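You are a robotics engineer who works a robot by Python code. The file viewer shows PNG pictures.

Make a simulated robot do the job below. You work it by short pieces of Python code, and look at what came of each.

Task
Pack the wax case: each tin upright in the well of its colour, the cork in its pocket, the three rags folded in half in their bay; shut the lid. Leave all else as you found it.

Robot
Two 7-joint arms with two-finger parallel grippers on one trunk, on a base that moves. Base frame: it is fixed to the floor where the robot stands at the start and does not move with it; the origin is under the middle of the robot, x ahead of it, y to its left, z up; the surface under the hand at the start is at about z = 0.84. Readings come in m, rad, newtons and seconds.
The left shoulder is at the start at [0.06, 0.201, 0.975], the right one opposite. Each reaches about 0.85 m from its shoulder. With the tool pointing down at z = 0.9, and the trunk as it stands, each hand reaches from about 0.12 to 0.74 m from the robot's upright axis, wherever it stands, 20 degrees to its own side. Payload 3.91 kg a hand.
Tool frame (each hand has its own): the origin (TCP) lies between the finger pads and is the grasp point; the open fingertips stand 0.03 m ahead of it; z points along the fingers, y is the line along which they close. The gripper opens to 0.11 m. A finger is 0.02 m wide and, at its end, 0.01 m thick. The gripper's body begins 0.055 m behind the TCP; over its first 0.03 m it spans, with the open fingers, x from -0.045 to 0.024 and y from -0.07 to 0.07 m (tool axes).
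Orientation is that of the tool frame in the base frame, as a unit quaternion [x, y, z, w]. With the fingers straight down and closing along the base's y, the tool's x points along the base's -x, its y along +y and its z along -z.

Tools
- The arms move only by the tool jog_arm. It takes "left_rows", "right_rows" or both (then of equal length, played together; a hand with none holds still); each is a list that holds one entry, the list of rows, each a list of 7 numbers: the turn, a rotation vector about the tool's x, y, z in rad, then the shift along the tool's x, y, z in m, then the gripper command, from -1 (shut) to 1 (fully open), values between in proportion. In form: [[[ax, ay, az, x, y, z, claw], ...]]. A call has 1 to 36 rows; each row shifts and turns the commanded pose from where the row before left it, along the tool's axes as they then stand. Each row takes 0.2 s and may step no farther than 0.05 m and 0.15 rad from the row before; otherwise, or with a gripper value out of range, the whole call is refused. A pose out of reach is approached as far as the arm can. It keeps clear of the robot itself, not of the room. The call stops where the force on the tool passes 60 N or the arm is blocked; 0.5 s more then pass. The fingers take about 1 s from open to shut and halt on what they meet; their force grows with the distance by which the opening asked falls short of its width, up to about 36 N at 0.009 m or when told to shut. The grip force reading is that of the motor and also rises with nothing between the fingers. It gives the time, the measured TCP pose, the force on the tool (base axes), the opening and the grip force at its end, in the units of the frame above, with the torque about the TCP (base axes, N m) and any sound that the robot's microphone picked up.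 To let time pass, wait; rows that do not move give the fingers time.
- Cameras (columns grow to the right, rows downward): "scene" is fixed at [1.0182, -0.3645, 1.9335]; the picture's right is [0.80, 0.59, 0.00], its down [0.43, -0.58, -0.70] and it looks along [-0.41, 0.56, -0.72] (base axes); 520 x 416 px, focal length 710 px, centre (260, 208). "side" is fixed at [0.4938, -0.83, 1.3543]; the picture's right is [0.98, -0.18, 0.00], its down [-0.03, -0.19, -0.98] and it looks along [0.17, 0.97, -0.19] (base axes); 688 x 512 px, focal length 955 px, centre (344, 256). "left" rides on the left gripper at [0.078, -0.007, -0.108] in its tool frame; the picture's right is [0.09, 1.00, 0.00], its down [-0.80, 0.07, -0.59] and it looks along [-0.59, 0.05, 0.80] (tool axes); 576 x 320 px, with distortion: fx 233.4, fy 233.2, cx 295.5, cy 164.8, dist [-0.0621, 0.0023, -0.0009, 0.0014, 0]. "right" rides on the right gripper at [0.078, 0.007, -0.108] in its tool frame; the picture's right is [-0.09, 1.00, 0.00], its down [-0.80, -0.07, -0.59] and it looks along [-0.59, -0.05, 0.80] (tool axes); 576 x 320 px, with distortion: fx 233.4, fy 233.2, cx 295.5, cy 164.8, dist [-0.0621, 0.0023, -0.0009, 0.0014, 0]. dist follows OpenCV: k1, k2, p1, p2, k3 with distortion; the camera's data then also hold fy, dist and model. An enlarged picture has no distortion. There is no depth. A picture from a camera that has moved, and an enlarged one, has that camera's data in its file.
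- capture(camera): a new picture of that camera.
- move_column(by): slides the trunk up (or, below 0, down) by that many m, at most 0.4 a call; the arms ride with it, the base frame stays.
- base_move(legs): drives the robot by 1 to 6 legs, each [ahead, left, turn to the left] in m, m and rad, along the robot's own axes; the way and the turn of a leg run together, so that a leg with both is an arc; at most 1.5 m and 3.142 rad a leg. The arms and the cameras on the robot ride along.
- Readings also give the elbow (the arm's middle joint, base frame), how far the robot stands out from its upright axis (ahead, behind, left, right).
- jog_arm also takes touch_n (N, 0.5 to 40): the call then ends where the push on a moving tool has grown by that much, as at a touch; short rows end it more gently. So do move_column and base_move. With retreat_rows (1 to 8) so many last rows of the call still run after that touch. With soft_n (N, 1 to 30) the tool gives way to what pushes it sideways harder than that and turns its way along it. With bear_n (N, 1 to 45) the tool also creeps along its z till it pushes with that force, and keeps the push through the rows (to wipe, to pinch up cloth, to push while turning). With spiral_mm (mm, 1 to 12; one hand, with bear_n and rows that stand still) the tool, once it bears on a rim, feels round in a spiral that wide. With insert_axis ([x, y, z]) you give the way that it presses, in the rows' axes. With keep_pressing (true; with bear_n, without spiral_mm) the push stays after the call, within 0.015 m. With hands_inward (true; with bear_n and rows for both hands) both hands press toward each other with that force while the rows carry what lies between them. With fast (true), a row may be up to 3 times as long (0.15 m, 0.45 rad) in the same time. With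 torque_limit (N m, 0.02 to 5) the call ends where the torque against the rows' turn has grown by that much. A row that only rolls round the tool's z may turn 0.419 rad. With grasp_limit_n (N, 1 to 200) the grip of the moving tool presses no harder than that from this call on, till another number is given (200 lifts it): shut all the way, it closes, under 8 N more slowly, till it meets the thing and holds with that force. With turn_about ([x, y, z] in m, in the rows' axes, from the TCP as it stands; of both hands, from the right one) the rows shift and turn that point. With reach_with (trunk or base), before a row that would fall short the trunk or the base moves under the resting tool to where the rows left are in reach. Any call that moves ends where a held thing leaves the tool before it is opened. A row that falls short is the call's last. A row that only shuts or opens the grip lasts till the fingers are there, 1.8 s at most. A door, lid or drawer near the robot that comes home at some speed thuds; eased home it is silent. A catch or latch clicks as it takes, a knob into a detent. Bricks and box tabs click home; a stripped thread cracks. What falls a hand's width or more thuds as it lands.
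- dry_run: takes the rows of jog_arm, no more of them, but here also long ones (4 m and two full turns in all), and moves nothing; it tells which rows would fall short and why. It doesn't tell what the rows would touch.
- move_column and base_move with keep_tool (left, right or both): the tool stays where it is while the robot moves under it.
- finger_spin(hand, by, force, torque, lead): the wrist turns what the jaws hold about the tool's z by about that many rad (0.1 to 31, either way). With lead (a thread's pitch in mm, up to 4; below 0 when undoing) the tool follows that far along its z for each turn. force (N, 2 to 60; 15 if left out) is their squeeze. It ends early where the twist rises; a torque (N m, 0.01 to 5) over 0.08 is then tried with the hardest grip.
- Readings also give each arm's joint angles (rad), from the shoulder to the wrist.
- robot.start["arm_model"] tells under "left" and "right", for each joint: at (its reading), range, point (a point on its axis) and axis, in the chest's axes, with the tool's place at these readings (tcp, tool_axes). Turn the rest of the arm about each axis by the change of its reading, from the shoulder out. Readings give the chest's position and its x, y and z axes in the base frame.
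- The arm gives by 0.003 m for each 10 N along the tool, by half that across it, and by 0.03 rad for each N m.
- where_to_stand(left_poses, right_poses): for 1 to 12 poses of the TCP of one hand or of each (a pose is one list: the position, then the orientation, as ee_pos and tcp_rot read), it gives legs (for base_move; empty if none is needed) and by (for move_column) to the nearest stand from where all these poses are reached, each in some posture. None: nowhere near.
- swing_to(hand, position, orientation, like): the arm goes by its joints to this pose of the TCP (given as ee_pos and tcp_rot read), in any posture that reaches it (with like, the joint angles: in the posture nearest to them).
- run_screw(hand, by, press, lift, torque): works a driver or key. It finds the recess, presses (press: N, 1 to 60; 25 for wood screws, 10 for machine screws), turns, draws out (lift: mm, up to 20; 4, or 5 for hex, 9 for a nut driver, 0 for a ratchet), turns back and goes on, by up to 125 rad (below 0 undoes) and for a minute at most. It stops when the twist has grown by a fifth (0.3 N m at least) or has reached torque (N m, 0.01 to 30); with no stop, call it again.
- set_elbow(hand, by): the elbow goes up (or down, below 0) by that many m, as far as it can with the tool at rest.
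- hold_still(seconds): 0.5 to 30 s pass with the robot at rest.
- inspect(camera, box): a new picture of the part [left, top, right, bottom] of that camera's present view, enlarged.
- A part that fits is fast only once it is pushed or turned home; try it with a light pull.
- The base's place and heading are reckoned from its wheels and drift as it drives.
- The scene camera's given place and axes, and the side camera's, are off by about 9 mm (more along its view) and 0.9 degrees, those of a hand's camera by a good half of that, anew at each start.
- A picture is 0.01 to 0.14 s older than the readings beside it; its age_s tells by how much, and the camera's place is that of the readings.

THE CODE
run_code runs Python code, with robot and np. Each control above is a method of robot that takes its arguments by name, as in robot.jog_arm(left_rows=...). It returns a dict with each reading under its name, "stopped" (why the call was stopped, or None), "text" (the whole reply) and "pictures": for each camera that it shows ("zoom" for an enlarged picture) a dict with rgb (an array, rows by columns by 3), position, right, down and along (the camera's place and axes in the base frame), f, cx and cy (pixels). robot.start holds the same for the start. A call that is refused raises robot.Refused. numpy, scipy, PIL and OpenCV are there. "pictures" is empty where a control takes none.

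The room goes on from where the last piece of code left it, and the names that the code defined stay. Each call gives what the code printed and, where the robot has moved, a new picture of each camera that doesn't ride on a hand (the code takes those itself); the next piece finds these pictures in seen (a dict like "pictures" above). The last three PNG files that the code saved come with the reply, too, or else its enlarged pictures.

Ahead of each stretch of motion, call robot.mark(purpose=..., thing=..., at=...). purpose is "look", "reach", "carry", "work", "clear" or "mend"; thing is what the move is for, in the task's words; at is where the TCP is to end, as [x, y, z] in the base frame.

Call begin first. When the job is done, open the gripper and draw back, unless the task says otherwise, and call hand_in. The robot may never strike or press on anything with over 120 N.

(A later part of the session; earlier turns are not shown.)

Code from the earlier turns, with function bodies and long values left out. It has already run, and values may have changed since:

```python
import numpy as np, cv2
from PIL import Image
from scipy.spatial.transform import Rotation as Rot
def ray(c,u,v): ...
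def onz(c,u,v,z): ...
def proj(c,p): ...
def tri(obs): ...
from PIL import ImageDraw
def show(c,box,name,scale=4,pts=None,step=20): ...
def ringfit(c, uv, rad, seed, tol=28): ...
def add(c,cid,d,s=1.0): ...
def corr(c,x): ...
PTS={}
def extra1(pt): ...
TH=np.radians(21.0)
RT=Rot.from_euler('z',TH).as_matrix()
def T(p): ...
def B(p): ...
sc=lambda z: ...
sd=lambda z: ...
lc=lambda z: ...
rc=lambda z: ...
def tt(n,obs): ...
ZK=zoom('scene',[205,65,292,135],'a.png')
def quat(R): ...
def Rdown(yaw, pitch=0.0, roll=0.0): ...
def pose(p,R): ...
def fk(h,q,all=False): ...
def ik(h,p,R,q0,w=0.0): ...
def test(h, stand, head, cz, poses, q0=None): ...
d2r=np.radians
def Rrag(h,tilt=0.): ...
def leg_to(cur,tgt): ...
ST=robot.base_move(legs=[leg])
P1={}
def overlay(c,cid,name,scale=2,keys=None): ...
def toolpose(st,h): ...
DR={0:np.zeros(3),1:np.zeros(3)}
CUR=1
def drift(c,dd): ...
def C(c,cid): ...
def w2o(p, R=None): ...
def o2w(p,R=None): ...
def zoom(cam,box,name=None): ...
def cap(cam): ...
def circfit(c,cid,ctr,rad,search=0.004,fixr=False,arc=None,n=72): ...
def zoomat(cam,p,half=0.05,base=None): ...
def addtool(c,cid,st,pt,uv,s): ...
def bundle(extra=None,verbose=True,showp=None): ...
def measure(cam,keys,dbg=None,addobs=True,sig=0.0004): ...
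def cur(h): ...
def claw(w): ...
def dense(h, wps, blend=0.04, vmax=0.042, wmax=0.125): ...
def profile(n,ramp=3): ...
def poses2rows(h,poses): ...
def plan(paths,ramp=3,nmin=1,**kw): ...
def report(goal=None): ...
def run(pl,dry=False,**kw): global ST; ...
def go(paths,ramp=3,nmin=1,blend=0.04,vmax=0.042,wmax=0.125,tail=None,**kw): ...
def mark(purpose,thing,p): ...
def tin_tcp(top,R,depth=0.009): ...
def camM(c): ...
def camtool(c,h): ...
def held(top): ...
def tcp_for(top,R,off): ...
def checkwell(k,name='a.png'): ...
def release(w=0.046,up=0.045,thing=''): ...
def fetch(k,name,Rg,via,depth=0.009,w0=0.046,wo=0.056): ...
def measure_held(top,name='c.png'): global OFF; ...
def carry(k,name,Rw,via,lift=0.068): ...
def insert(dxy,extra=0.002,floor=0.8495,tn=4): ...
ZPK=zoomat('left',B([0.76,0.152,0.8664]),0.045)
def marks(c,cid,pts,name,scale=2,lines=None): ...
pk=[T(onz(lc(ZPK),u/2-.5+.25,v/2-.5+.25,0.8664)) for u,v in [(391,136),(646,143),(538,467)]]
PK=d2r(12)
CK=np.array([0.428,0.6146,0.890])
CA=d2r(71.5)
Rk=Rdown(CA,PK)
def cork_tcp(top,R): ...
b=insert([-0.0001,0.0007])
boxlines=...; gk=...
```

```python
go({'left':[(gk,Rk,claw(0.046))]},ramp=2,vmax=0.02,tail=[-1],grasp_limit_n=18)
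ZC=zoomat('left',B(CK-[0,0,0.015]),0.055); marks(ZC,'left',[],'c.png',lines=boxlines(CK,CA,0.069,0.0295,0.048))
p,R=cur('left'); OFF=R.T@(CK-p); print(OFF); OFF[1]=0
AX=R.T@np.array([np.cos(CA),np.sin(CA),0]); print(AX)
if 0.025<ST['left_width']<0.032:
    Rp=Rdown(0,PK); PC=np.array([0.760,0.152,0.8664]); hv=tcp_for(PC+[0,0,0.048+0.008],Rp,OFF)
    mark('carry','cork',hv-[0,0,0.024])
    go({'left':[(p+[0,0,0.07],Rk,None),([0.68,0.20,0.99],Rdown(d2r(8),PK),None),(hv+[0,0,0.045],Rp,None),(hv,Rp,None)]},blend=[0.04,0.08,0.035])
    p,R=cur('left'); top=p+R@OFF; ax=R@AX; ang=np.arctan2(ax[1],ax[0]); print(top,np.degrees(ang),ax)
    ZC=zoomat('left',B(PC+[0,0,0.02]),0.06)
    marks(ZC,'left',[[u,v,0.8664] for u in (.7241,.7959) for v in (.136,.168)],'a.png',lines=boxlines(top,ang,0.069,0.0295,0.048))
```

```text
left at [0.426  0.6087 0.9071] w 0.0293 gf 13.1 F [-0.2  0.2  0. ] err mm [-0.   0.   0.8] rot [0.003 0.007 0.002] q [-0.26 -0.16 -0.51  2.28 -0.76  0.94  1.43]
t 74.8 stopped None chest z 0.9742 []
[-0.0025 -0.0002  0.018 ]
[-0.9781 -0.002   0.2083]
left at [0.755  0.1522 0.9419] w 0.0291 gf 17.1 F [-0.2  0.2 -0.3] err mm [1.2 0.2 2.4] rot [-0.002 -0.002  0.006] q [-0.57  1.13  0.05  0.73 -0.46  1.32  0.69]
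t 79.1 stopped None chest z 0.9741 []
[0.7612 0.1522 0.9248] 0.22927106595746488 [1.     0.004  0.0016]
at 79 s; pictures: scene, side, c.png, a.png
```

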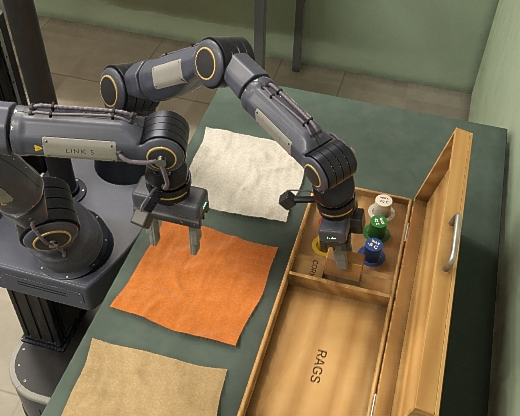

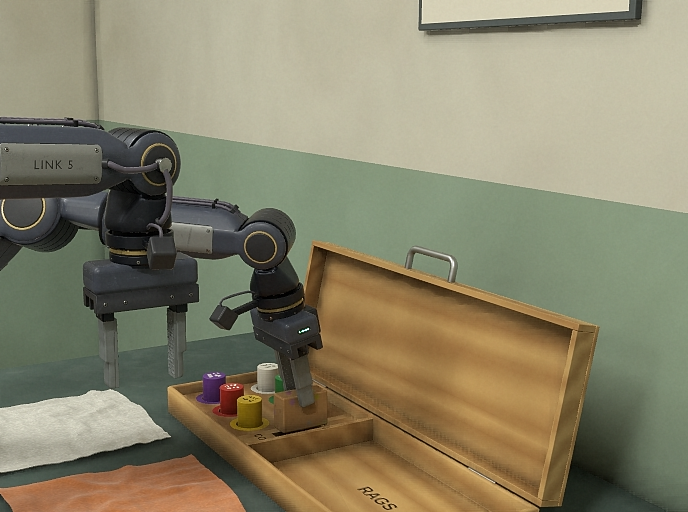

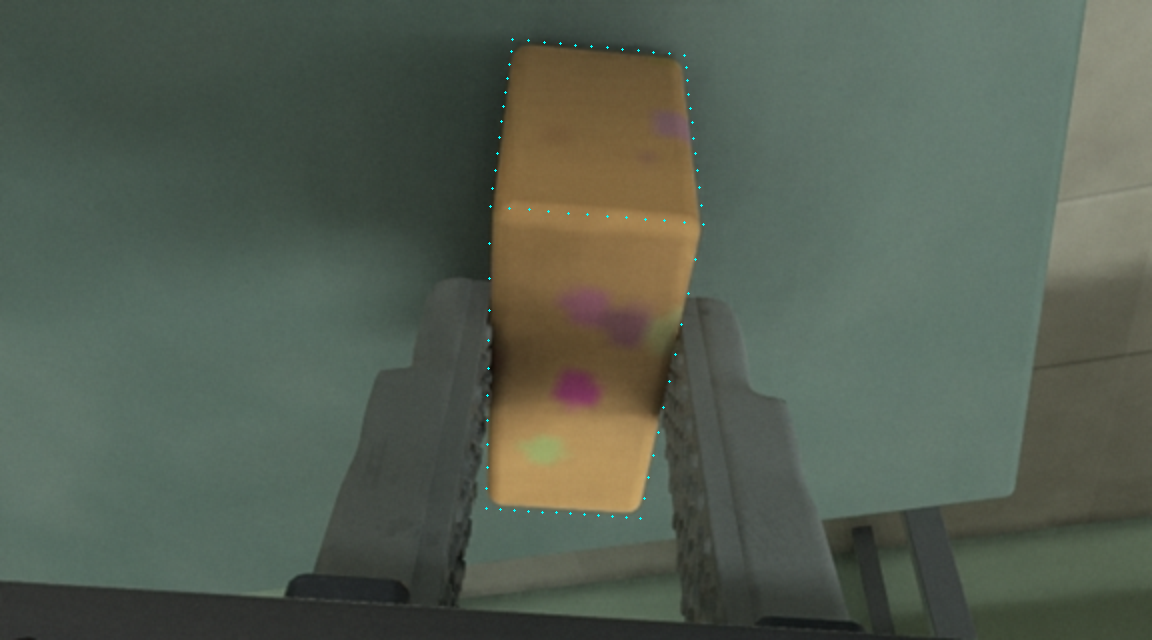

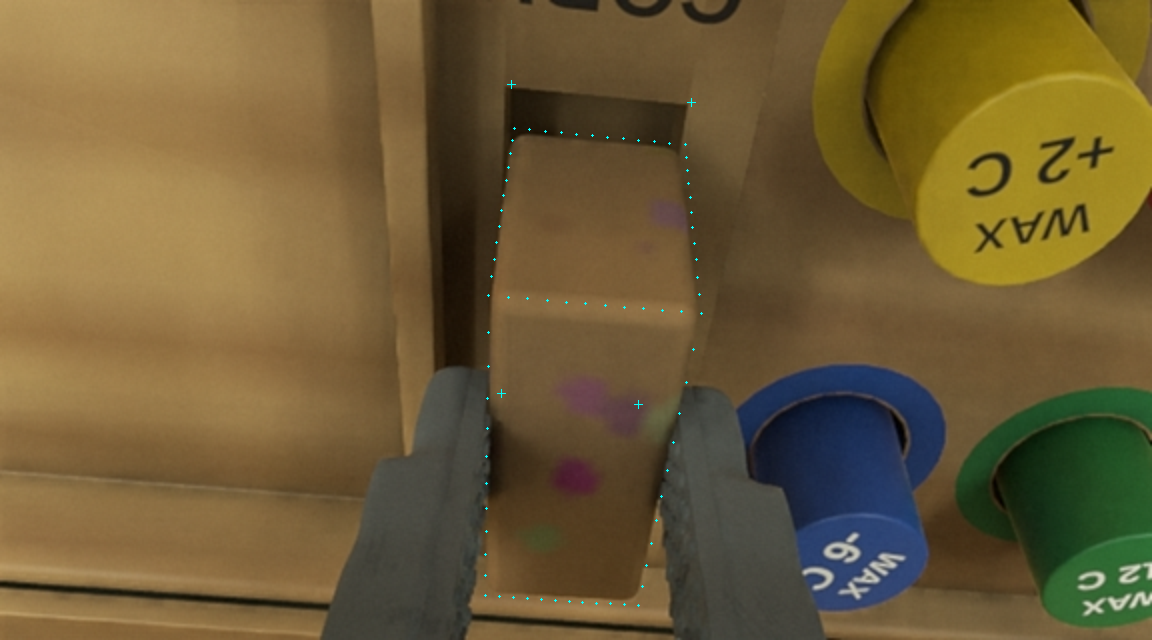

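```python
HT=0.048
b=insert([-0.0008,-0.0008],extra=0.0025)
ZC=zoomat('left',B(PC+[0,0,0.02]),0.06); Image.fromarray(ZC['rgb']).resize((1152,640)).save('a.png')
Image.fromarray(cap('right')['rgb']).resize((1152,640)).save('b.png')
```

```text
left at [0.7542 0.1504 0.9151] w 0.0291 gf 17.8 F [-0.   0.2  0. ] err mm [ 0. -1.  3.] rot [0. 0. 0.] q [-0.56  1.14  0.04  0.79 -0.47  1.25  0.71]
t 81.1 stopped stopped in row 6 (left hand): the force on the tool changed by as much as was asked; the commanded pose now lies on the row's line, as far along as the tool got chest z 0.9741 []
bottom z 0.8500109465140362
at 81 s; pictures: scene, side, a.png, b.png
```

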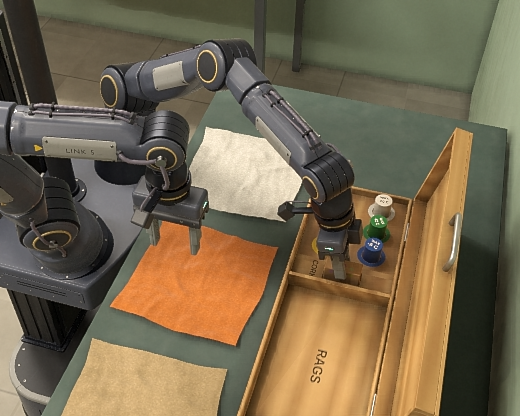

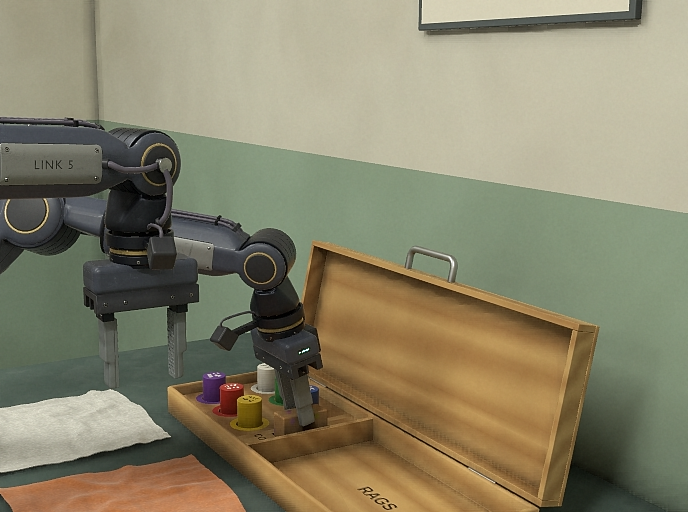

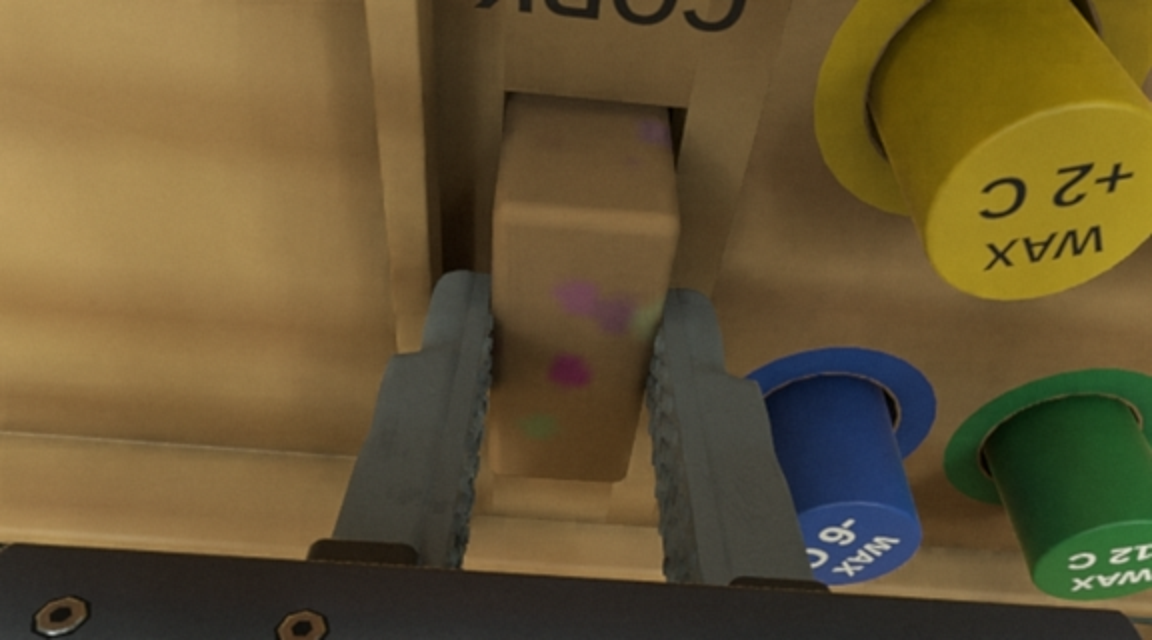

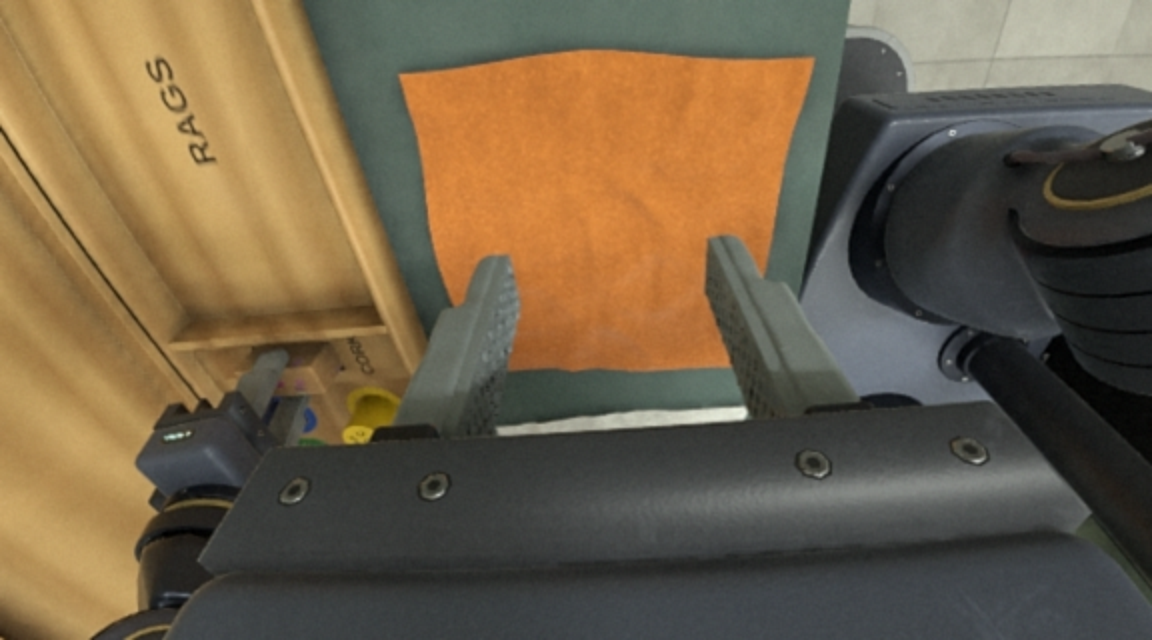

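```python
def ragpose(pre):
    c={k:T(PTS[pre+'_'+k]) for k in ('nl','nr','fl','fr')}
    ml=(c['nl']+c['fl'])/2; mr=(c['nr']+c['fr'])/2; ctr=(ml+mr)/2; dv=ml-mr; dv[2]=0; dv/=np.linalg.norm(dv)
    return ctr,np.arctan2(-dv[0],dv[1])
for pre in 'WOT': print(pre,ragpose(pre))
HS=0.085
def two(ctr,ang,tilt=0.,hs=None):
    # ctr: midpoint between the two fingertip centres; returns TCP poses for both hands
    out={}; Rz=Rot.from_euler('z',ang).as_matrix()
    for h,s in (('left',1),('right',-1)):
        R=Rz@Rrag(h,tilt); out[h]=(np.array(ctr)+Rz@np.array([0,s*(hs or HS),0])-0.03*R[:,2],R)
    return out
ctr,ang=ragpose('W'); G=two([ctr[0],ctr[1],0.853],ang); W0=claw(0.05)
p,R=cur('left')
paths={'left':[(p+[-0.004,0,0.06],R,claw(0.042)),(G['left'][0]+[0,0,0.075],G['left'][1],W0),(*G['left'],W0)],
       'right':[(G['right'][0]+[0,-0.03,0.085],G['right'][1],W0),(*G['right'],W0)]}
release(w=0.042,thing='cork')
go(paths,blend=0.035,dry=True)
```

```text
W (array([0.4891, 0.3957, 0.8454]), np.float64(0.03626764051214698))
O (array([0.4894, 0.0877, 0.8459]), np.float64(-0.05023892233993841))
T (array([ 0.4902, -0.2219,  0.8462]), np.float64(0.05792237227861425))
left at [0.7531 0.1519 0.9152] w 0.0421 gf 0.1 F [-0.2  0.1 -0.1] err mm [-1.1  1.5  0.1] rot [0. 0. 0.] q [-0.56  1.14  0.04  0.8  -0.47  1.25  0.71]
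t 82.5 stopped None chest z 0.9741 []
18 rows every row is in reach
at 83 s; pictures: scene, side
```

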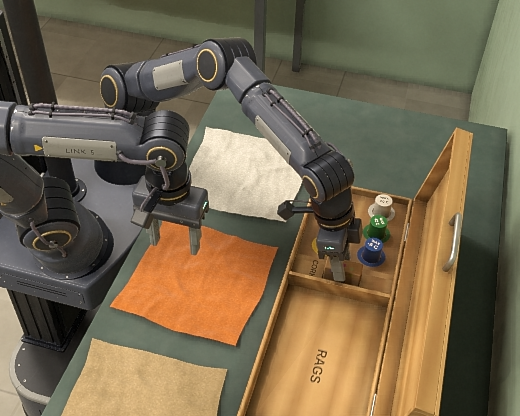

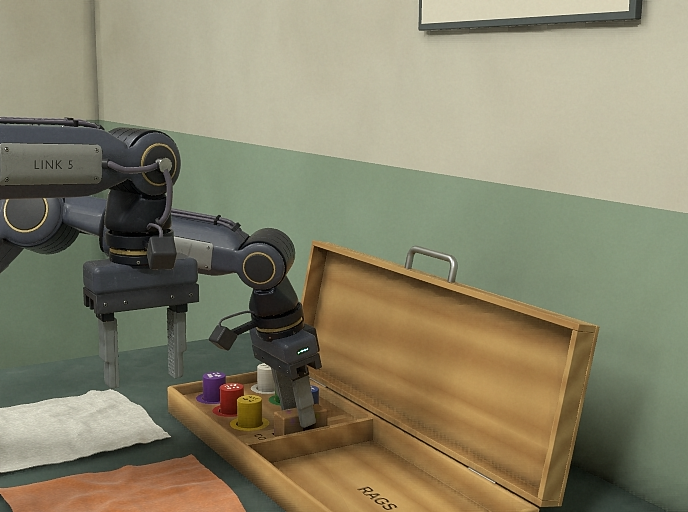

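```python
def chain(h,p,R,q):
    cp=np.array(ST['chest position']); CAx=np.array(ST['chest axes']).T
    po,Ro=w2o(B(p),RT@R); q,e=ik(h,CAx.T@(po-cp),CAx.T@Ro,q); pp,RR,pts,_=fk(h,q,True)
    seg=[pts[1],pts[3],pts[5],pp]
    return q,e,np.array([CAx@(a*(1-t)+b*t)+cp for a,b in zip(seg[:-1],seg[1:]) for t in np.linspace(0,1,10)])
def armgap(pl):
    q={h:ST[h+'_joint angles'] for h in pl}; out=[]
    for i in range(len(pl['left'])):
        S={}
        for h in pl: q[h],e,S[h]=chain(h,pl[h][i][0],pl[h][i][1],q[h])
        out.append(np.linalg.norm(S['left'][:,None]-S['right'][None],axis=-1).min())
    return np.round(out,3)
pl=plan(paths,blend=0.035); g=armgap(pl); print(g)
if g.min()>0.15:
    mark('reach','white rag',G['left'][0]); run(pl)
    zl=cap('left'); zr=cap('right')
    Image.fromarray(np.vstack([zl['rgb'],zr['rgb']])).resize((1008,1120)).save('a.png')
    zoom('side',[0,330,240,512],'b.png')
```

```text
[0.254 0.242 0.231 0.224 0.217 0.208 0.199 0.19  0.181 0.173 0.166 0.159 0.156 0.163 0.178 0.176 0.172 0.17 ]
left at [0.4879 0.4818 0.8823] w 0.0481 gf 0.0 F [ 0.   0.  -0.1] err mm [ 1.9  1.2 -0.7] rot [-0.003  0.    -0.002] q [ 0.11  0.16  0.16  2.18 -0.49  0.88 -1.16]
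right at [0.4931 0.3115 0.8839] w 0.051 gf 0.1 F [0.1 0.1 0.7] err mm [0.9 0.7 0.9] rot [-0.004 -0.001 -0.005] q [-0.9   0.68 -0.14  1.8  -0.2   0.92 -0.68]
t 87.2 stopped None chest z 0.974 []
at 87 s; pictures: scene, side, a.png, b.png
```

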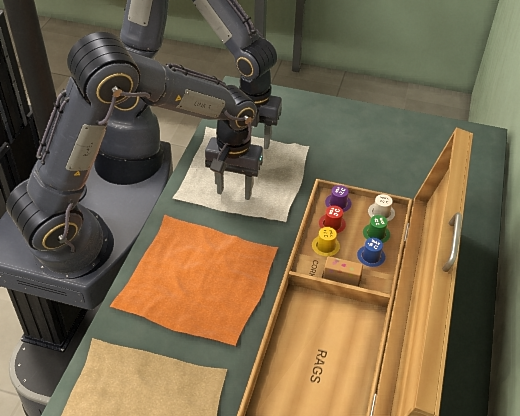

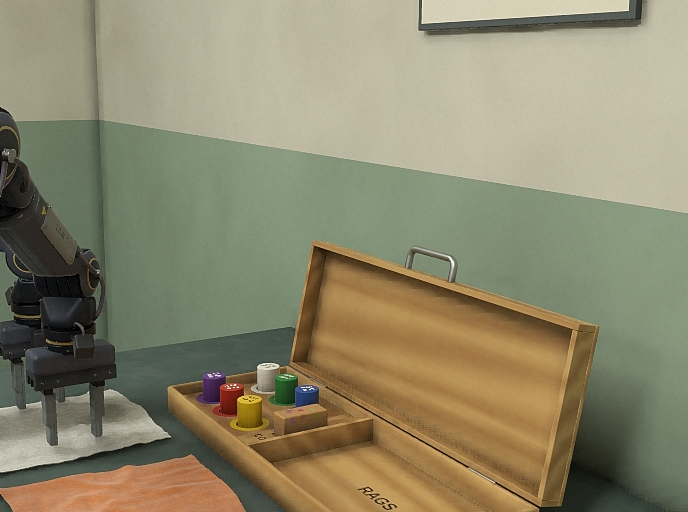

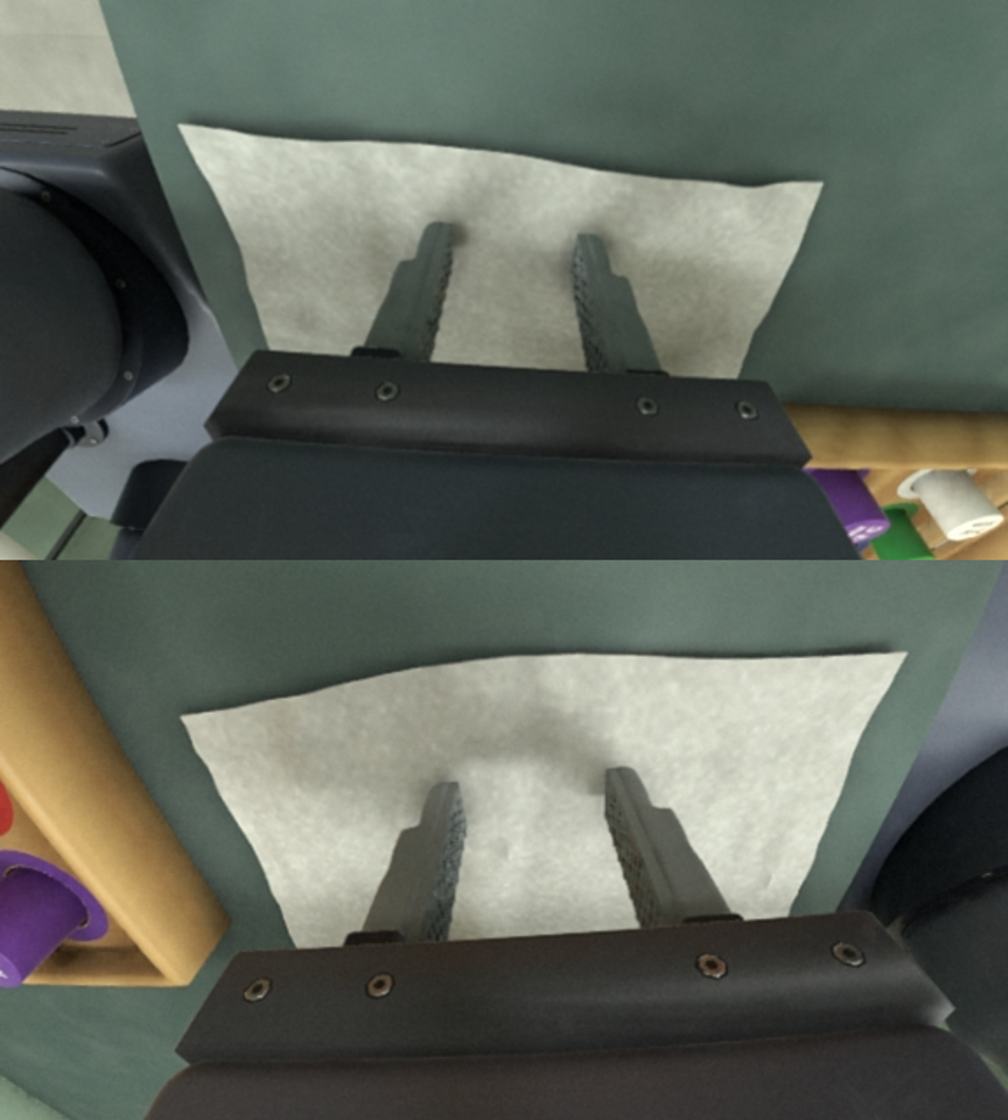

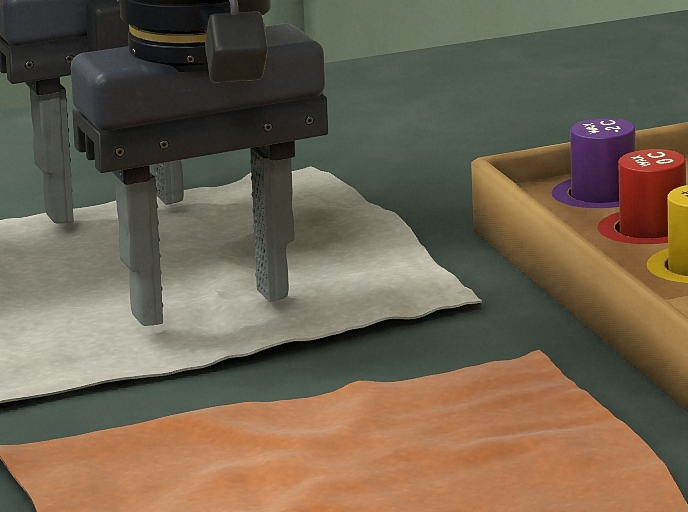

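```python
s=1008/576
cl=[T(onz(lc(zl),u/s,v/s,0.8455)) for u,v in [(177,124),(823,182)]]; cr=[T(onz(rc(zr),u/s,(v-560)/s,0.8455)) for u,v in [(907,652),(180,717)]]
print(cl,np.mean(cl,0),cr,np.mean(cr,0))
ml,mr=np.mean(cl,0),np.mean(cr,0)
for h in ('left','right'):
    p,R=cur(h); t=(p[1]-mr[1])/(ml[1]-mr[1]); print(h,p,'midline u',mr[0]+t*(ml[0]-mr[0]))
```

```text
[array([0.3588, 0.5161, 0.8455]), array([0.6065, 0.5233, 0.8455])] [0.4827 0.5197 0.8455] [array([0.3649, 0.2674, 0.8455]), array([0.6168, 0.2739, 0.8455])] [0.4909 0.2706 0.8455]
left [0.4879 0.4818 0.8823] midline u 0.48392361792391564
right [0.4931 0.3115 0.8839] midline u 0.48951326159254505
at 87 s; pictures: none, as the robot has not moved
```

```python
mark('work','white rag',G['left'][0]-[0,0,0.008])
pl={}
for h,du in (('left',-0.003),('right',-0.003)):
    p,R=cur(h); q=np.array([p[0]+du,p[1],0.878])
    pl[h]=[(q,R,W0)]*5+[(q,R,-1)]
run(pl,bear_n=5,grasp_limit_n=25); print(ST['text'])
def handpics(name='a.png'):
    global zl,zr
    zl=cap('left'); zr=cap('right')
    Image.fromarray(np.vstack([zl['rgb'],zr['rgb']])).resize((1008,1120),Image.BICUBIC).save(name)
handpics(); zoom('side',[0,330,240,512],'b.png');
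```

```text
left at [0.4848 0.4816 0.8714] w 0.0 gf 22.7 F [-0.6  0.9  5.1] err mm [-0.1 -0.2 -6.6] rot [0. 0. 0.] q [ 0.12  0.18  0.15  2.2  -0.51  0.84 -1.15]
right at [0.4901 0.3126 0.8714] w 0.0058 gf 21.1 F [-1.   2.5  4.5] err mm [ 0.   1.1 -6.6] rot [0.012 0.001 0.004] q [-0.89  0.7  -0.14  1.82 -0.2   0.87 -0.68]
t 91.1 stopped None chest z 0.974 []
t: 91.1
left_ee_pos: [0.2842, 0.6267, 0.8714]
left_tcp_rot: [0.557, 0.831, -0.001, 0.001]
left_force: [-0.9, 0.6, 5.1]
left_mean force: [-0.25, -0.04, 4.17]
left_torque: [0.07, 0.03, 0.0]
left_width: 0.0
left_gripper_force: 22.7
left_joint angles: [0.115, 0.182, 0.148, 2.197, -0.511, 0.843, -1.147]
left_elbow: [0.05, 0.635, 1.284]
right_ee_pos: [0.348, 0.4701, 0.8714]
right_tcp_rot: [0.831, -0.556, -0.003, -0.002]
right_force: [-1.8, 2.0, 4.5]
right_mean force: [-0.48, 0.99, 3.82]
right_torque: [-0.08, 0.07, 0.02]
right_width: 0.0058
right_gripper_force: 21.1
right_joint angles: [-0.89, 0.7, -0.136, 1.824, -0.202, 0.874, -0.684]
right_elbow: [0.28, 0.236, 1.275]
left joints allow a turn about the tool's z of: [1.92, -5.411]
right joints allow a turn about the tool's z of: [4.538, -2.967]
trunk travel left (down, up): [-0.418, 0.172]
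robot x, y, heading: [0.0484, 0.2858, 0.357]
stands out: [0.4, 0.29, 0.39, 0.3]
chest position: [0.0498, 0.292, 0.974]
chest axes: [[0.9375, 0.348, -0.0009], [-0.348, 0.9375, -0.0009], [0.0005, 0.0012, 1.0]]
at 91 s; pictures: scene, side, a.png, b.png
```

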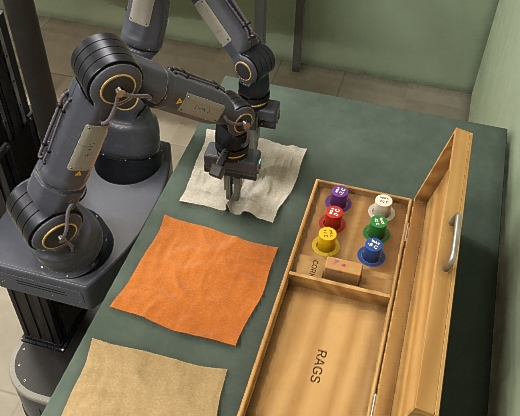

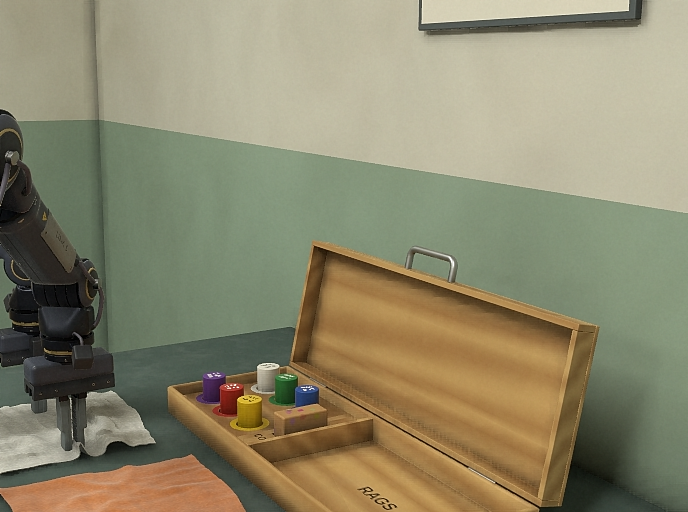

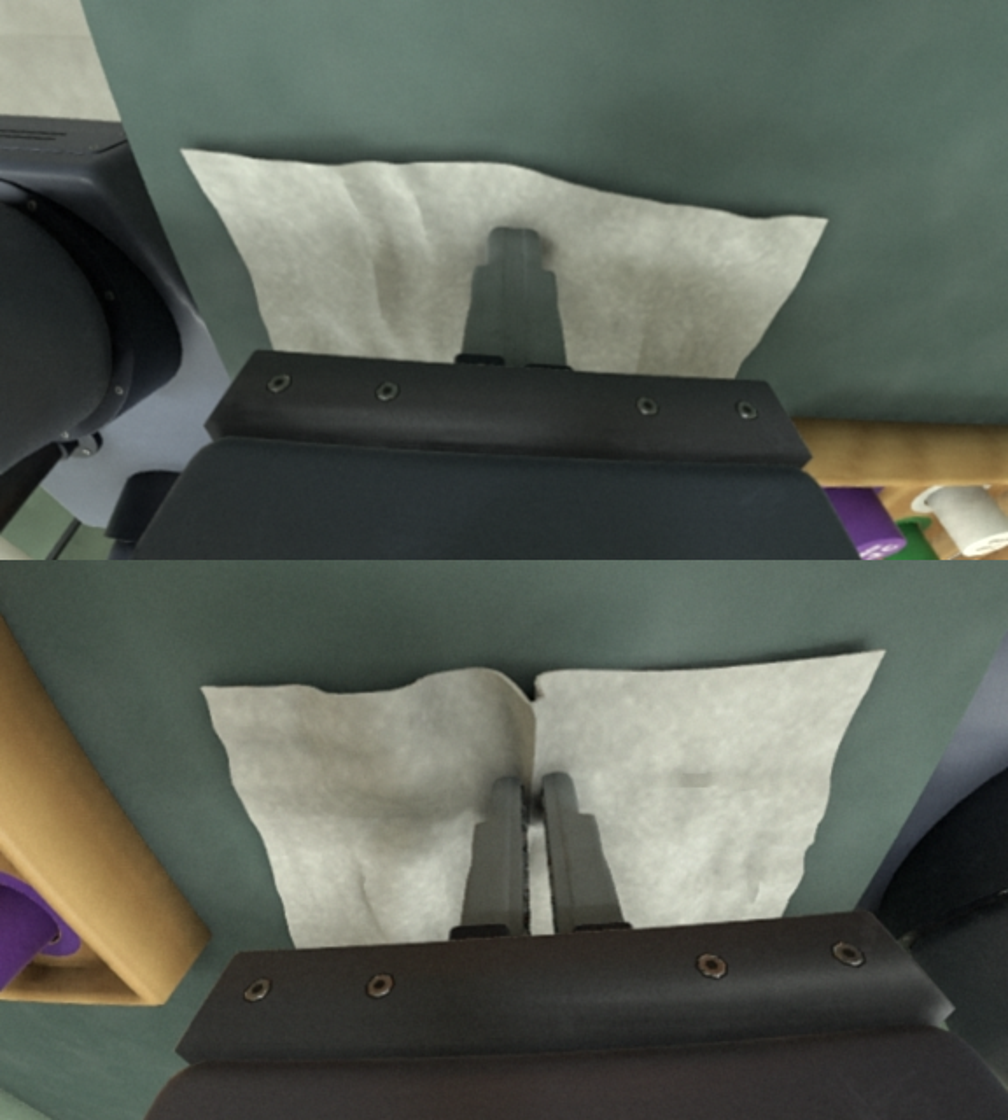

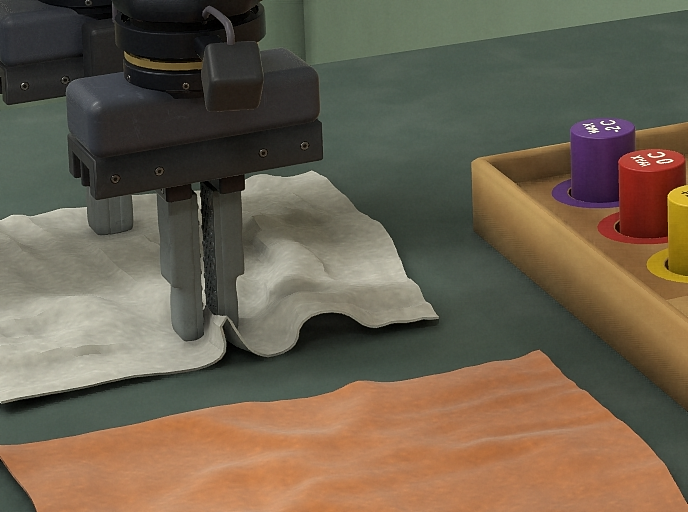

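```python
cl=[T(onz(lc(zl),u/s,v/s,0.8455)) for u,v in [(181,149),(828,219)]]; cr=[T(onz(rc(zr),u/s,(v-560)/s,0.8455)) for u,v in [(885,650),(201,686)]]
print(cl,np.mean(cl,0),cr,np.mean(cr,0))
zoom('scene',[160,110,320,238],'a.png'); zoom('left',[90,50,490,220],'b.png'); zoom('right',[200,30,420,170],'c.png');
```

```text
[array([0.3632, 0.511 , 0.8455]), array([0.6048, 0.5126, 0.8455])] [0.484  0.5118 0.8455] [array([0.3816, 0.2647, 0.8455]), array([0.5905, 0.2637, 0.8455])] [0.486  0.2642 0.8455]
at 91 s; pictures: a.png, b.png, c.png
```

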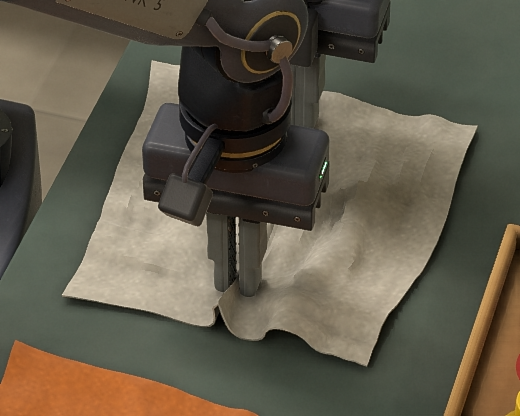

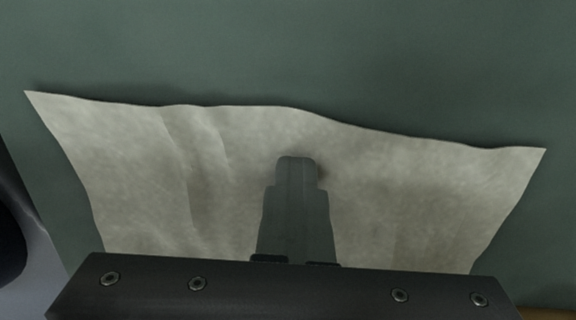

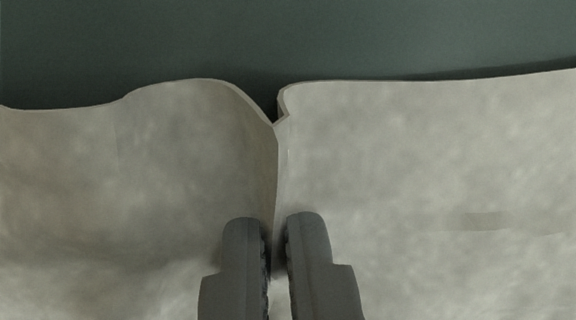

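```python
p,R=cur('left'); q=np.array([0.4835,0.476,0.877]); W1=claw(0.07)
mark('mend','white rag',q)
run({'left':[(p+[0,0,0.010],R,-1),(q+[0,0.003,0.007],R,W1),(q+[0,0,0.006],R,W1),(q+[0,0,0.005],R,W1),(q+[0,0,0.003],R,W1),(q,R,W1)]})
p,R=cur('left')
run({'left':[(p,R,W1)]*5+[(p,R,-1)]},bear_n=8,grasp_limit_n=25)
report(); handpics(); zoom('side',[0,330,240,512],'b.png');
```

```text
left at [0.4839 0.4756 0.8758] w 0.0698 gf 0.1 F [0.1 0.1 0.1] err mm [ 0.4 -0.4 -1.2] rot [ 0.001 -0.004 -0.001] q [ 0.1   0.17  0.16  2.2  -0.51  0.86 -1.13]
t 92.7 stopped None chest z 0.974 []
left at [0.4844 0.4757 0.8715] w 0.0037 gf 19.3 F [ 0.9  0.1 11.2] err mm [ 0.6  0.1 -4.3] rot [-0.    -0.003  0.003] q [ 0.1   0.18  0.16  2.21 -0.52  0.84 -1.12]
t 97.8 stopped None chest z 0.974 []
left at [0.4844 0.4757 0.8715] w 0.0037 gf 19.3 F [ 0.9  0.1 11.2]
right at [0.4901 0.3124 0.8715] w 0.0058 gf 21.3 F [-0.5  2.6  3.6]
t 97.8 stopped None chest z 0.974 []
at 98 s; pictures: scene, side, a.png, b.png
```

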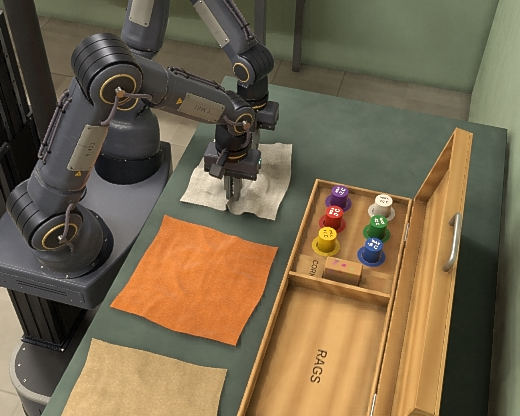

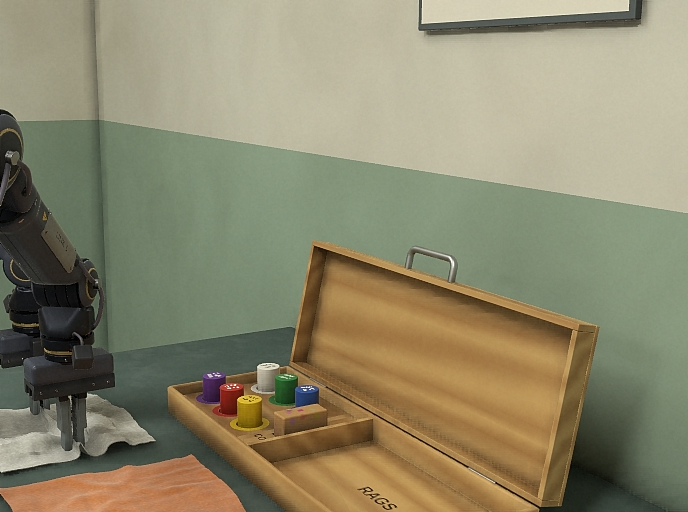

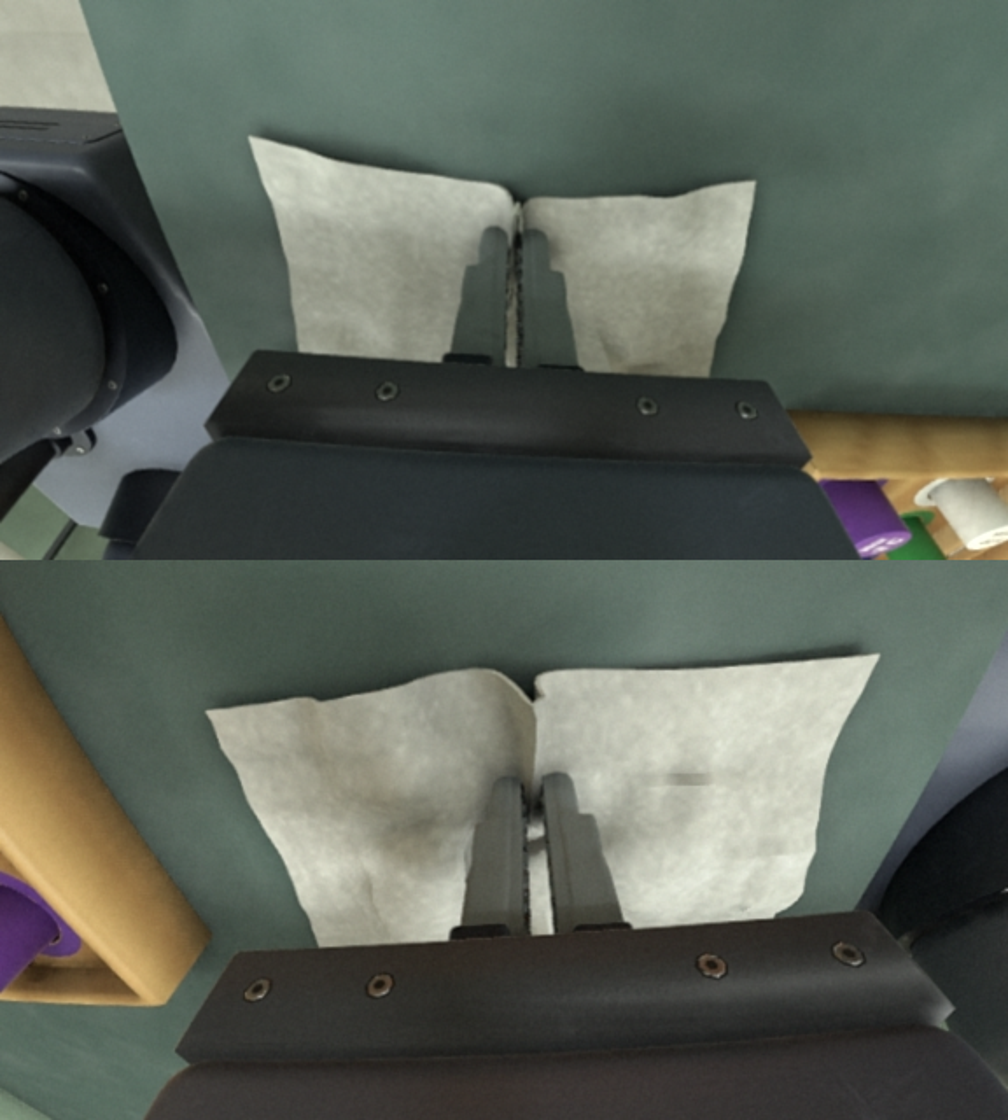

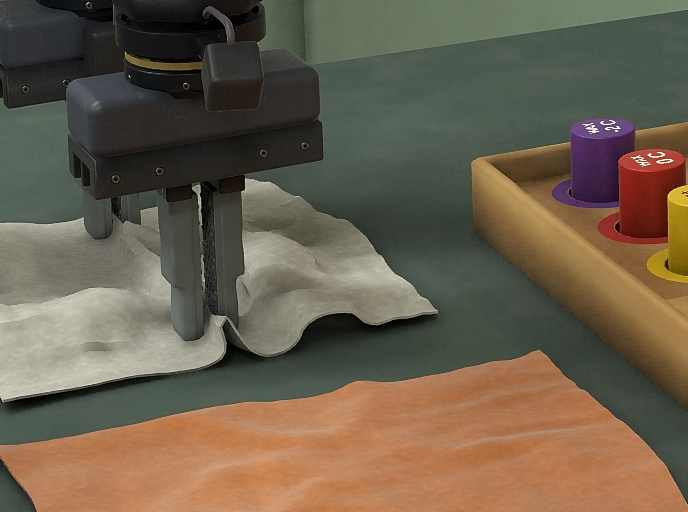

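```python
def pairstate():
    (pl_,Rl),(pr_,Rr)=cur('left'),cur('right'); a=pl_+0.03*Rl[:,2]; b=pr_+0.03*Rr[:,2]; d=a-b
    return (a+b)/2,np.arctan2(-d[0],d[1]),np.linalg.norm(d)/2
def pairpath(wps):
    out={'left':[],'right':[]}
    for ctr,ang,tilt,hs,g in wps:
        G=two(ctr,ang,tilt,hs)
        for h in out: out[h].append((*G[h],g))
    return out
c0,a0,hs0=pairstate(); print(c0,a0,hs0)
paths=pairpath([(c0+[0,0,0.15],a0,0,hs0,-1),([0.55,0.25,1.02],0,0,hs0,-1)])
mark('carry','white rag',paths['left'][-1][0])
go(paths,blend=0.05,vmax=0.025)
handpics(); zoom('side',[0,230,320,470],'b.png'); zoom('scene',[150,90,370,266],'c.png');
```

```text
[0.4874 0.3942 0.8415] 0.033470117361710405 0.08155128361585064
left at [0.5495 0.3316 1.0463] w 0.0036 gf 19.9 F [-0.1  0.1 -0.2] err mm [-0.5  0.  -3.7] rot [-0.     0.007 -0.   ] q [-0.24  0.33  0.39  1.59 -0.4   1.48 -0.86]
right at [0.5494 0.169  1.0497] w 0.0022 gf 20.7 F [0.2 0.2 0.2] err mm [-0.6  0.6 -0.3] rot [-0.012 -0.001 -0.   ] q [-0.7   0.32 -0.18  1.58 -0.26  1.44 -0.99]
t 101.9 stopped None chest z 0.974 []
at 102 s; pictures: scene, side, a.png, b.png, c.png
```

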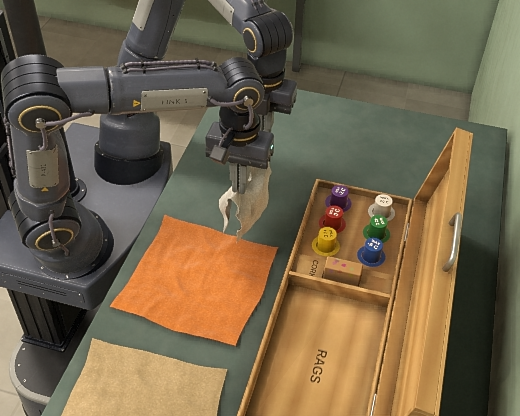

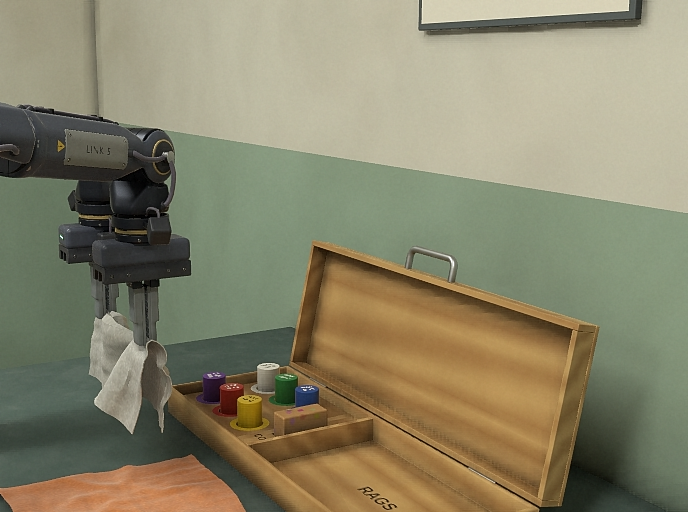

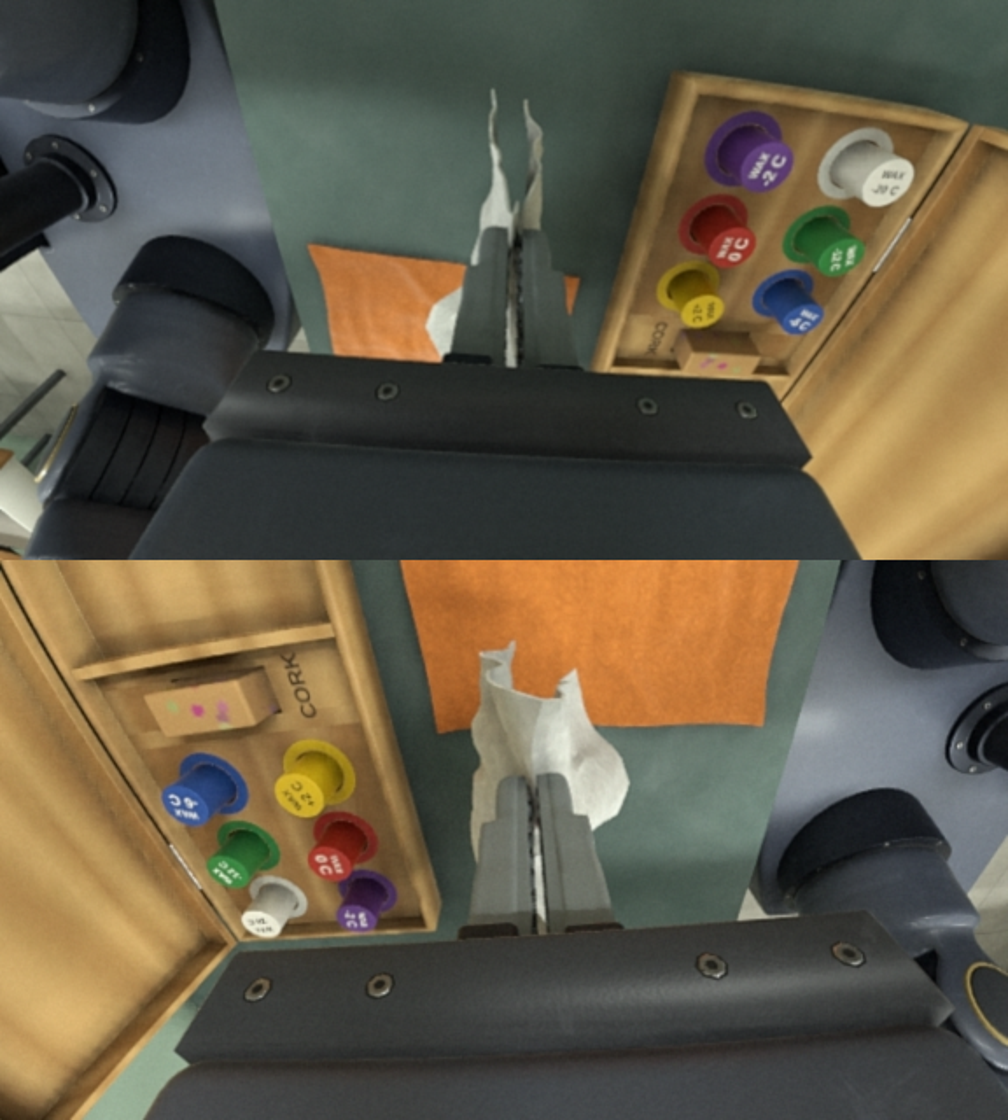

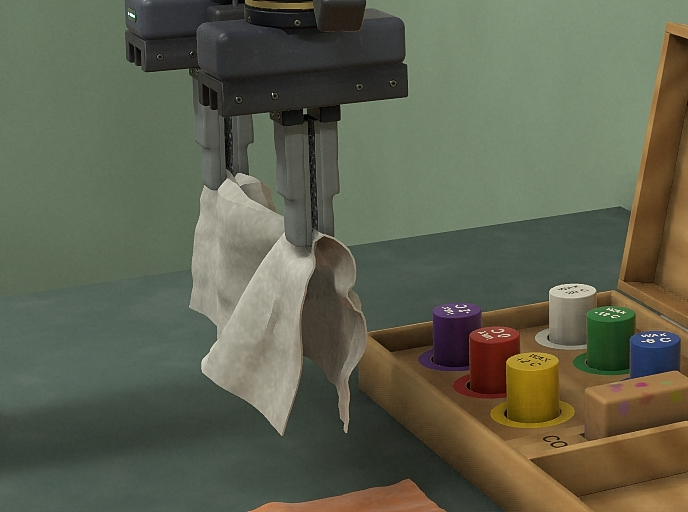

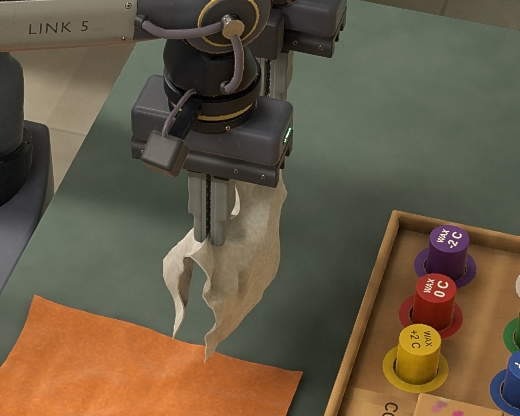

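```python
za=zoom('side',[0,230,320,470]); zb=zoom('scene',[150,90,370,266]); s=1008/576
tt('near right',[(sd(za),282,435),(sc(zb),175,338)]); tt('far right',[(sd(za),346,433),(sc(zb),206,362)])
tt('near left',[(sd(za),191,306),(lc(zl),493/s,89/s)])
print(T(onz(lc(zl),526/s,99/s,0.925)), T(onz(lc(zl),493/s,89/s,0.925)))
b=ST['robot x, y, heading']; bw=T(o2w([b[0],b[1],0])); print(bw,b[2]+DR[CUR][2]-TH)
tg=w2o(B([0.15,-0.045,0])); leg=leg_to(b,[tg[0],tg[1],b[2]]); print(leg)
mark('carry','white rag',[0.79,0.04,0.89])
ST=robot.base_move(legs=[leg]); report(); print(ST['robot x, y, heading'])
DR[2]=DR[1].copy(); CUR=2
handpics(); 
```

```text
near right [0.5232 0.1529 0.9108] [0.0004 0.0004]
far right [0.5555 0.1346 0.912 ] [0.0003 0.0003]
near left [0.5342 0.3739 0.9251] [0.0003 0.0003]
[0.5519 0.3705 0.925 ] [0.534 0.374 0.925]
[0.145  0.2441 0.    ] 0.0011922487510747093
[0.004674224806209366, -0.28909263250168077, 0.0]
left at [0.5539 0.0368 1.0455] w 0.0036 gf 19.2 F [ 0.1  0.4 -0.1]
right at [ 0.5532 -0.1259  1.0491] w 0.0022 gf 20.8 F [-0.   1.1  0. ]
t 104.5 stopped None chest z 0.9739 []
[0.159, 0.0146, 0.351]
at 104 s; pictures: scene, side, a.png
```

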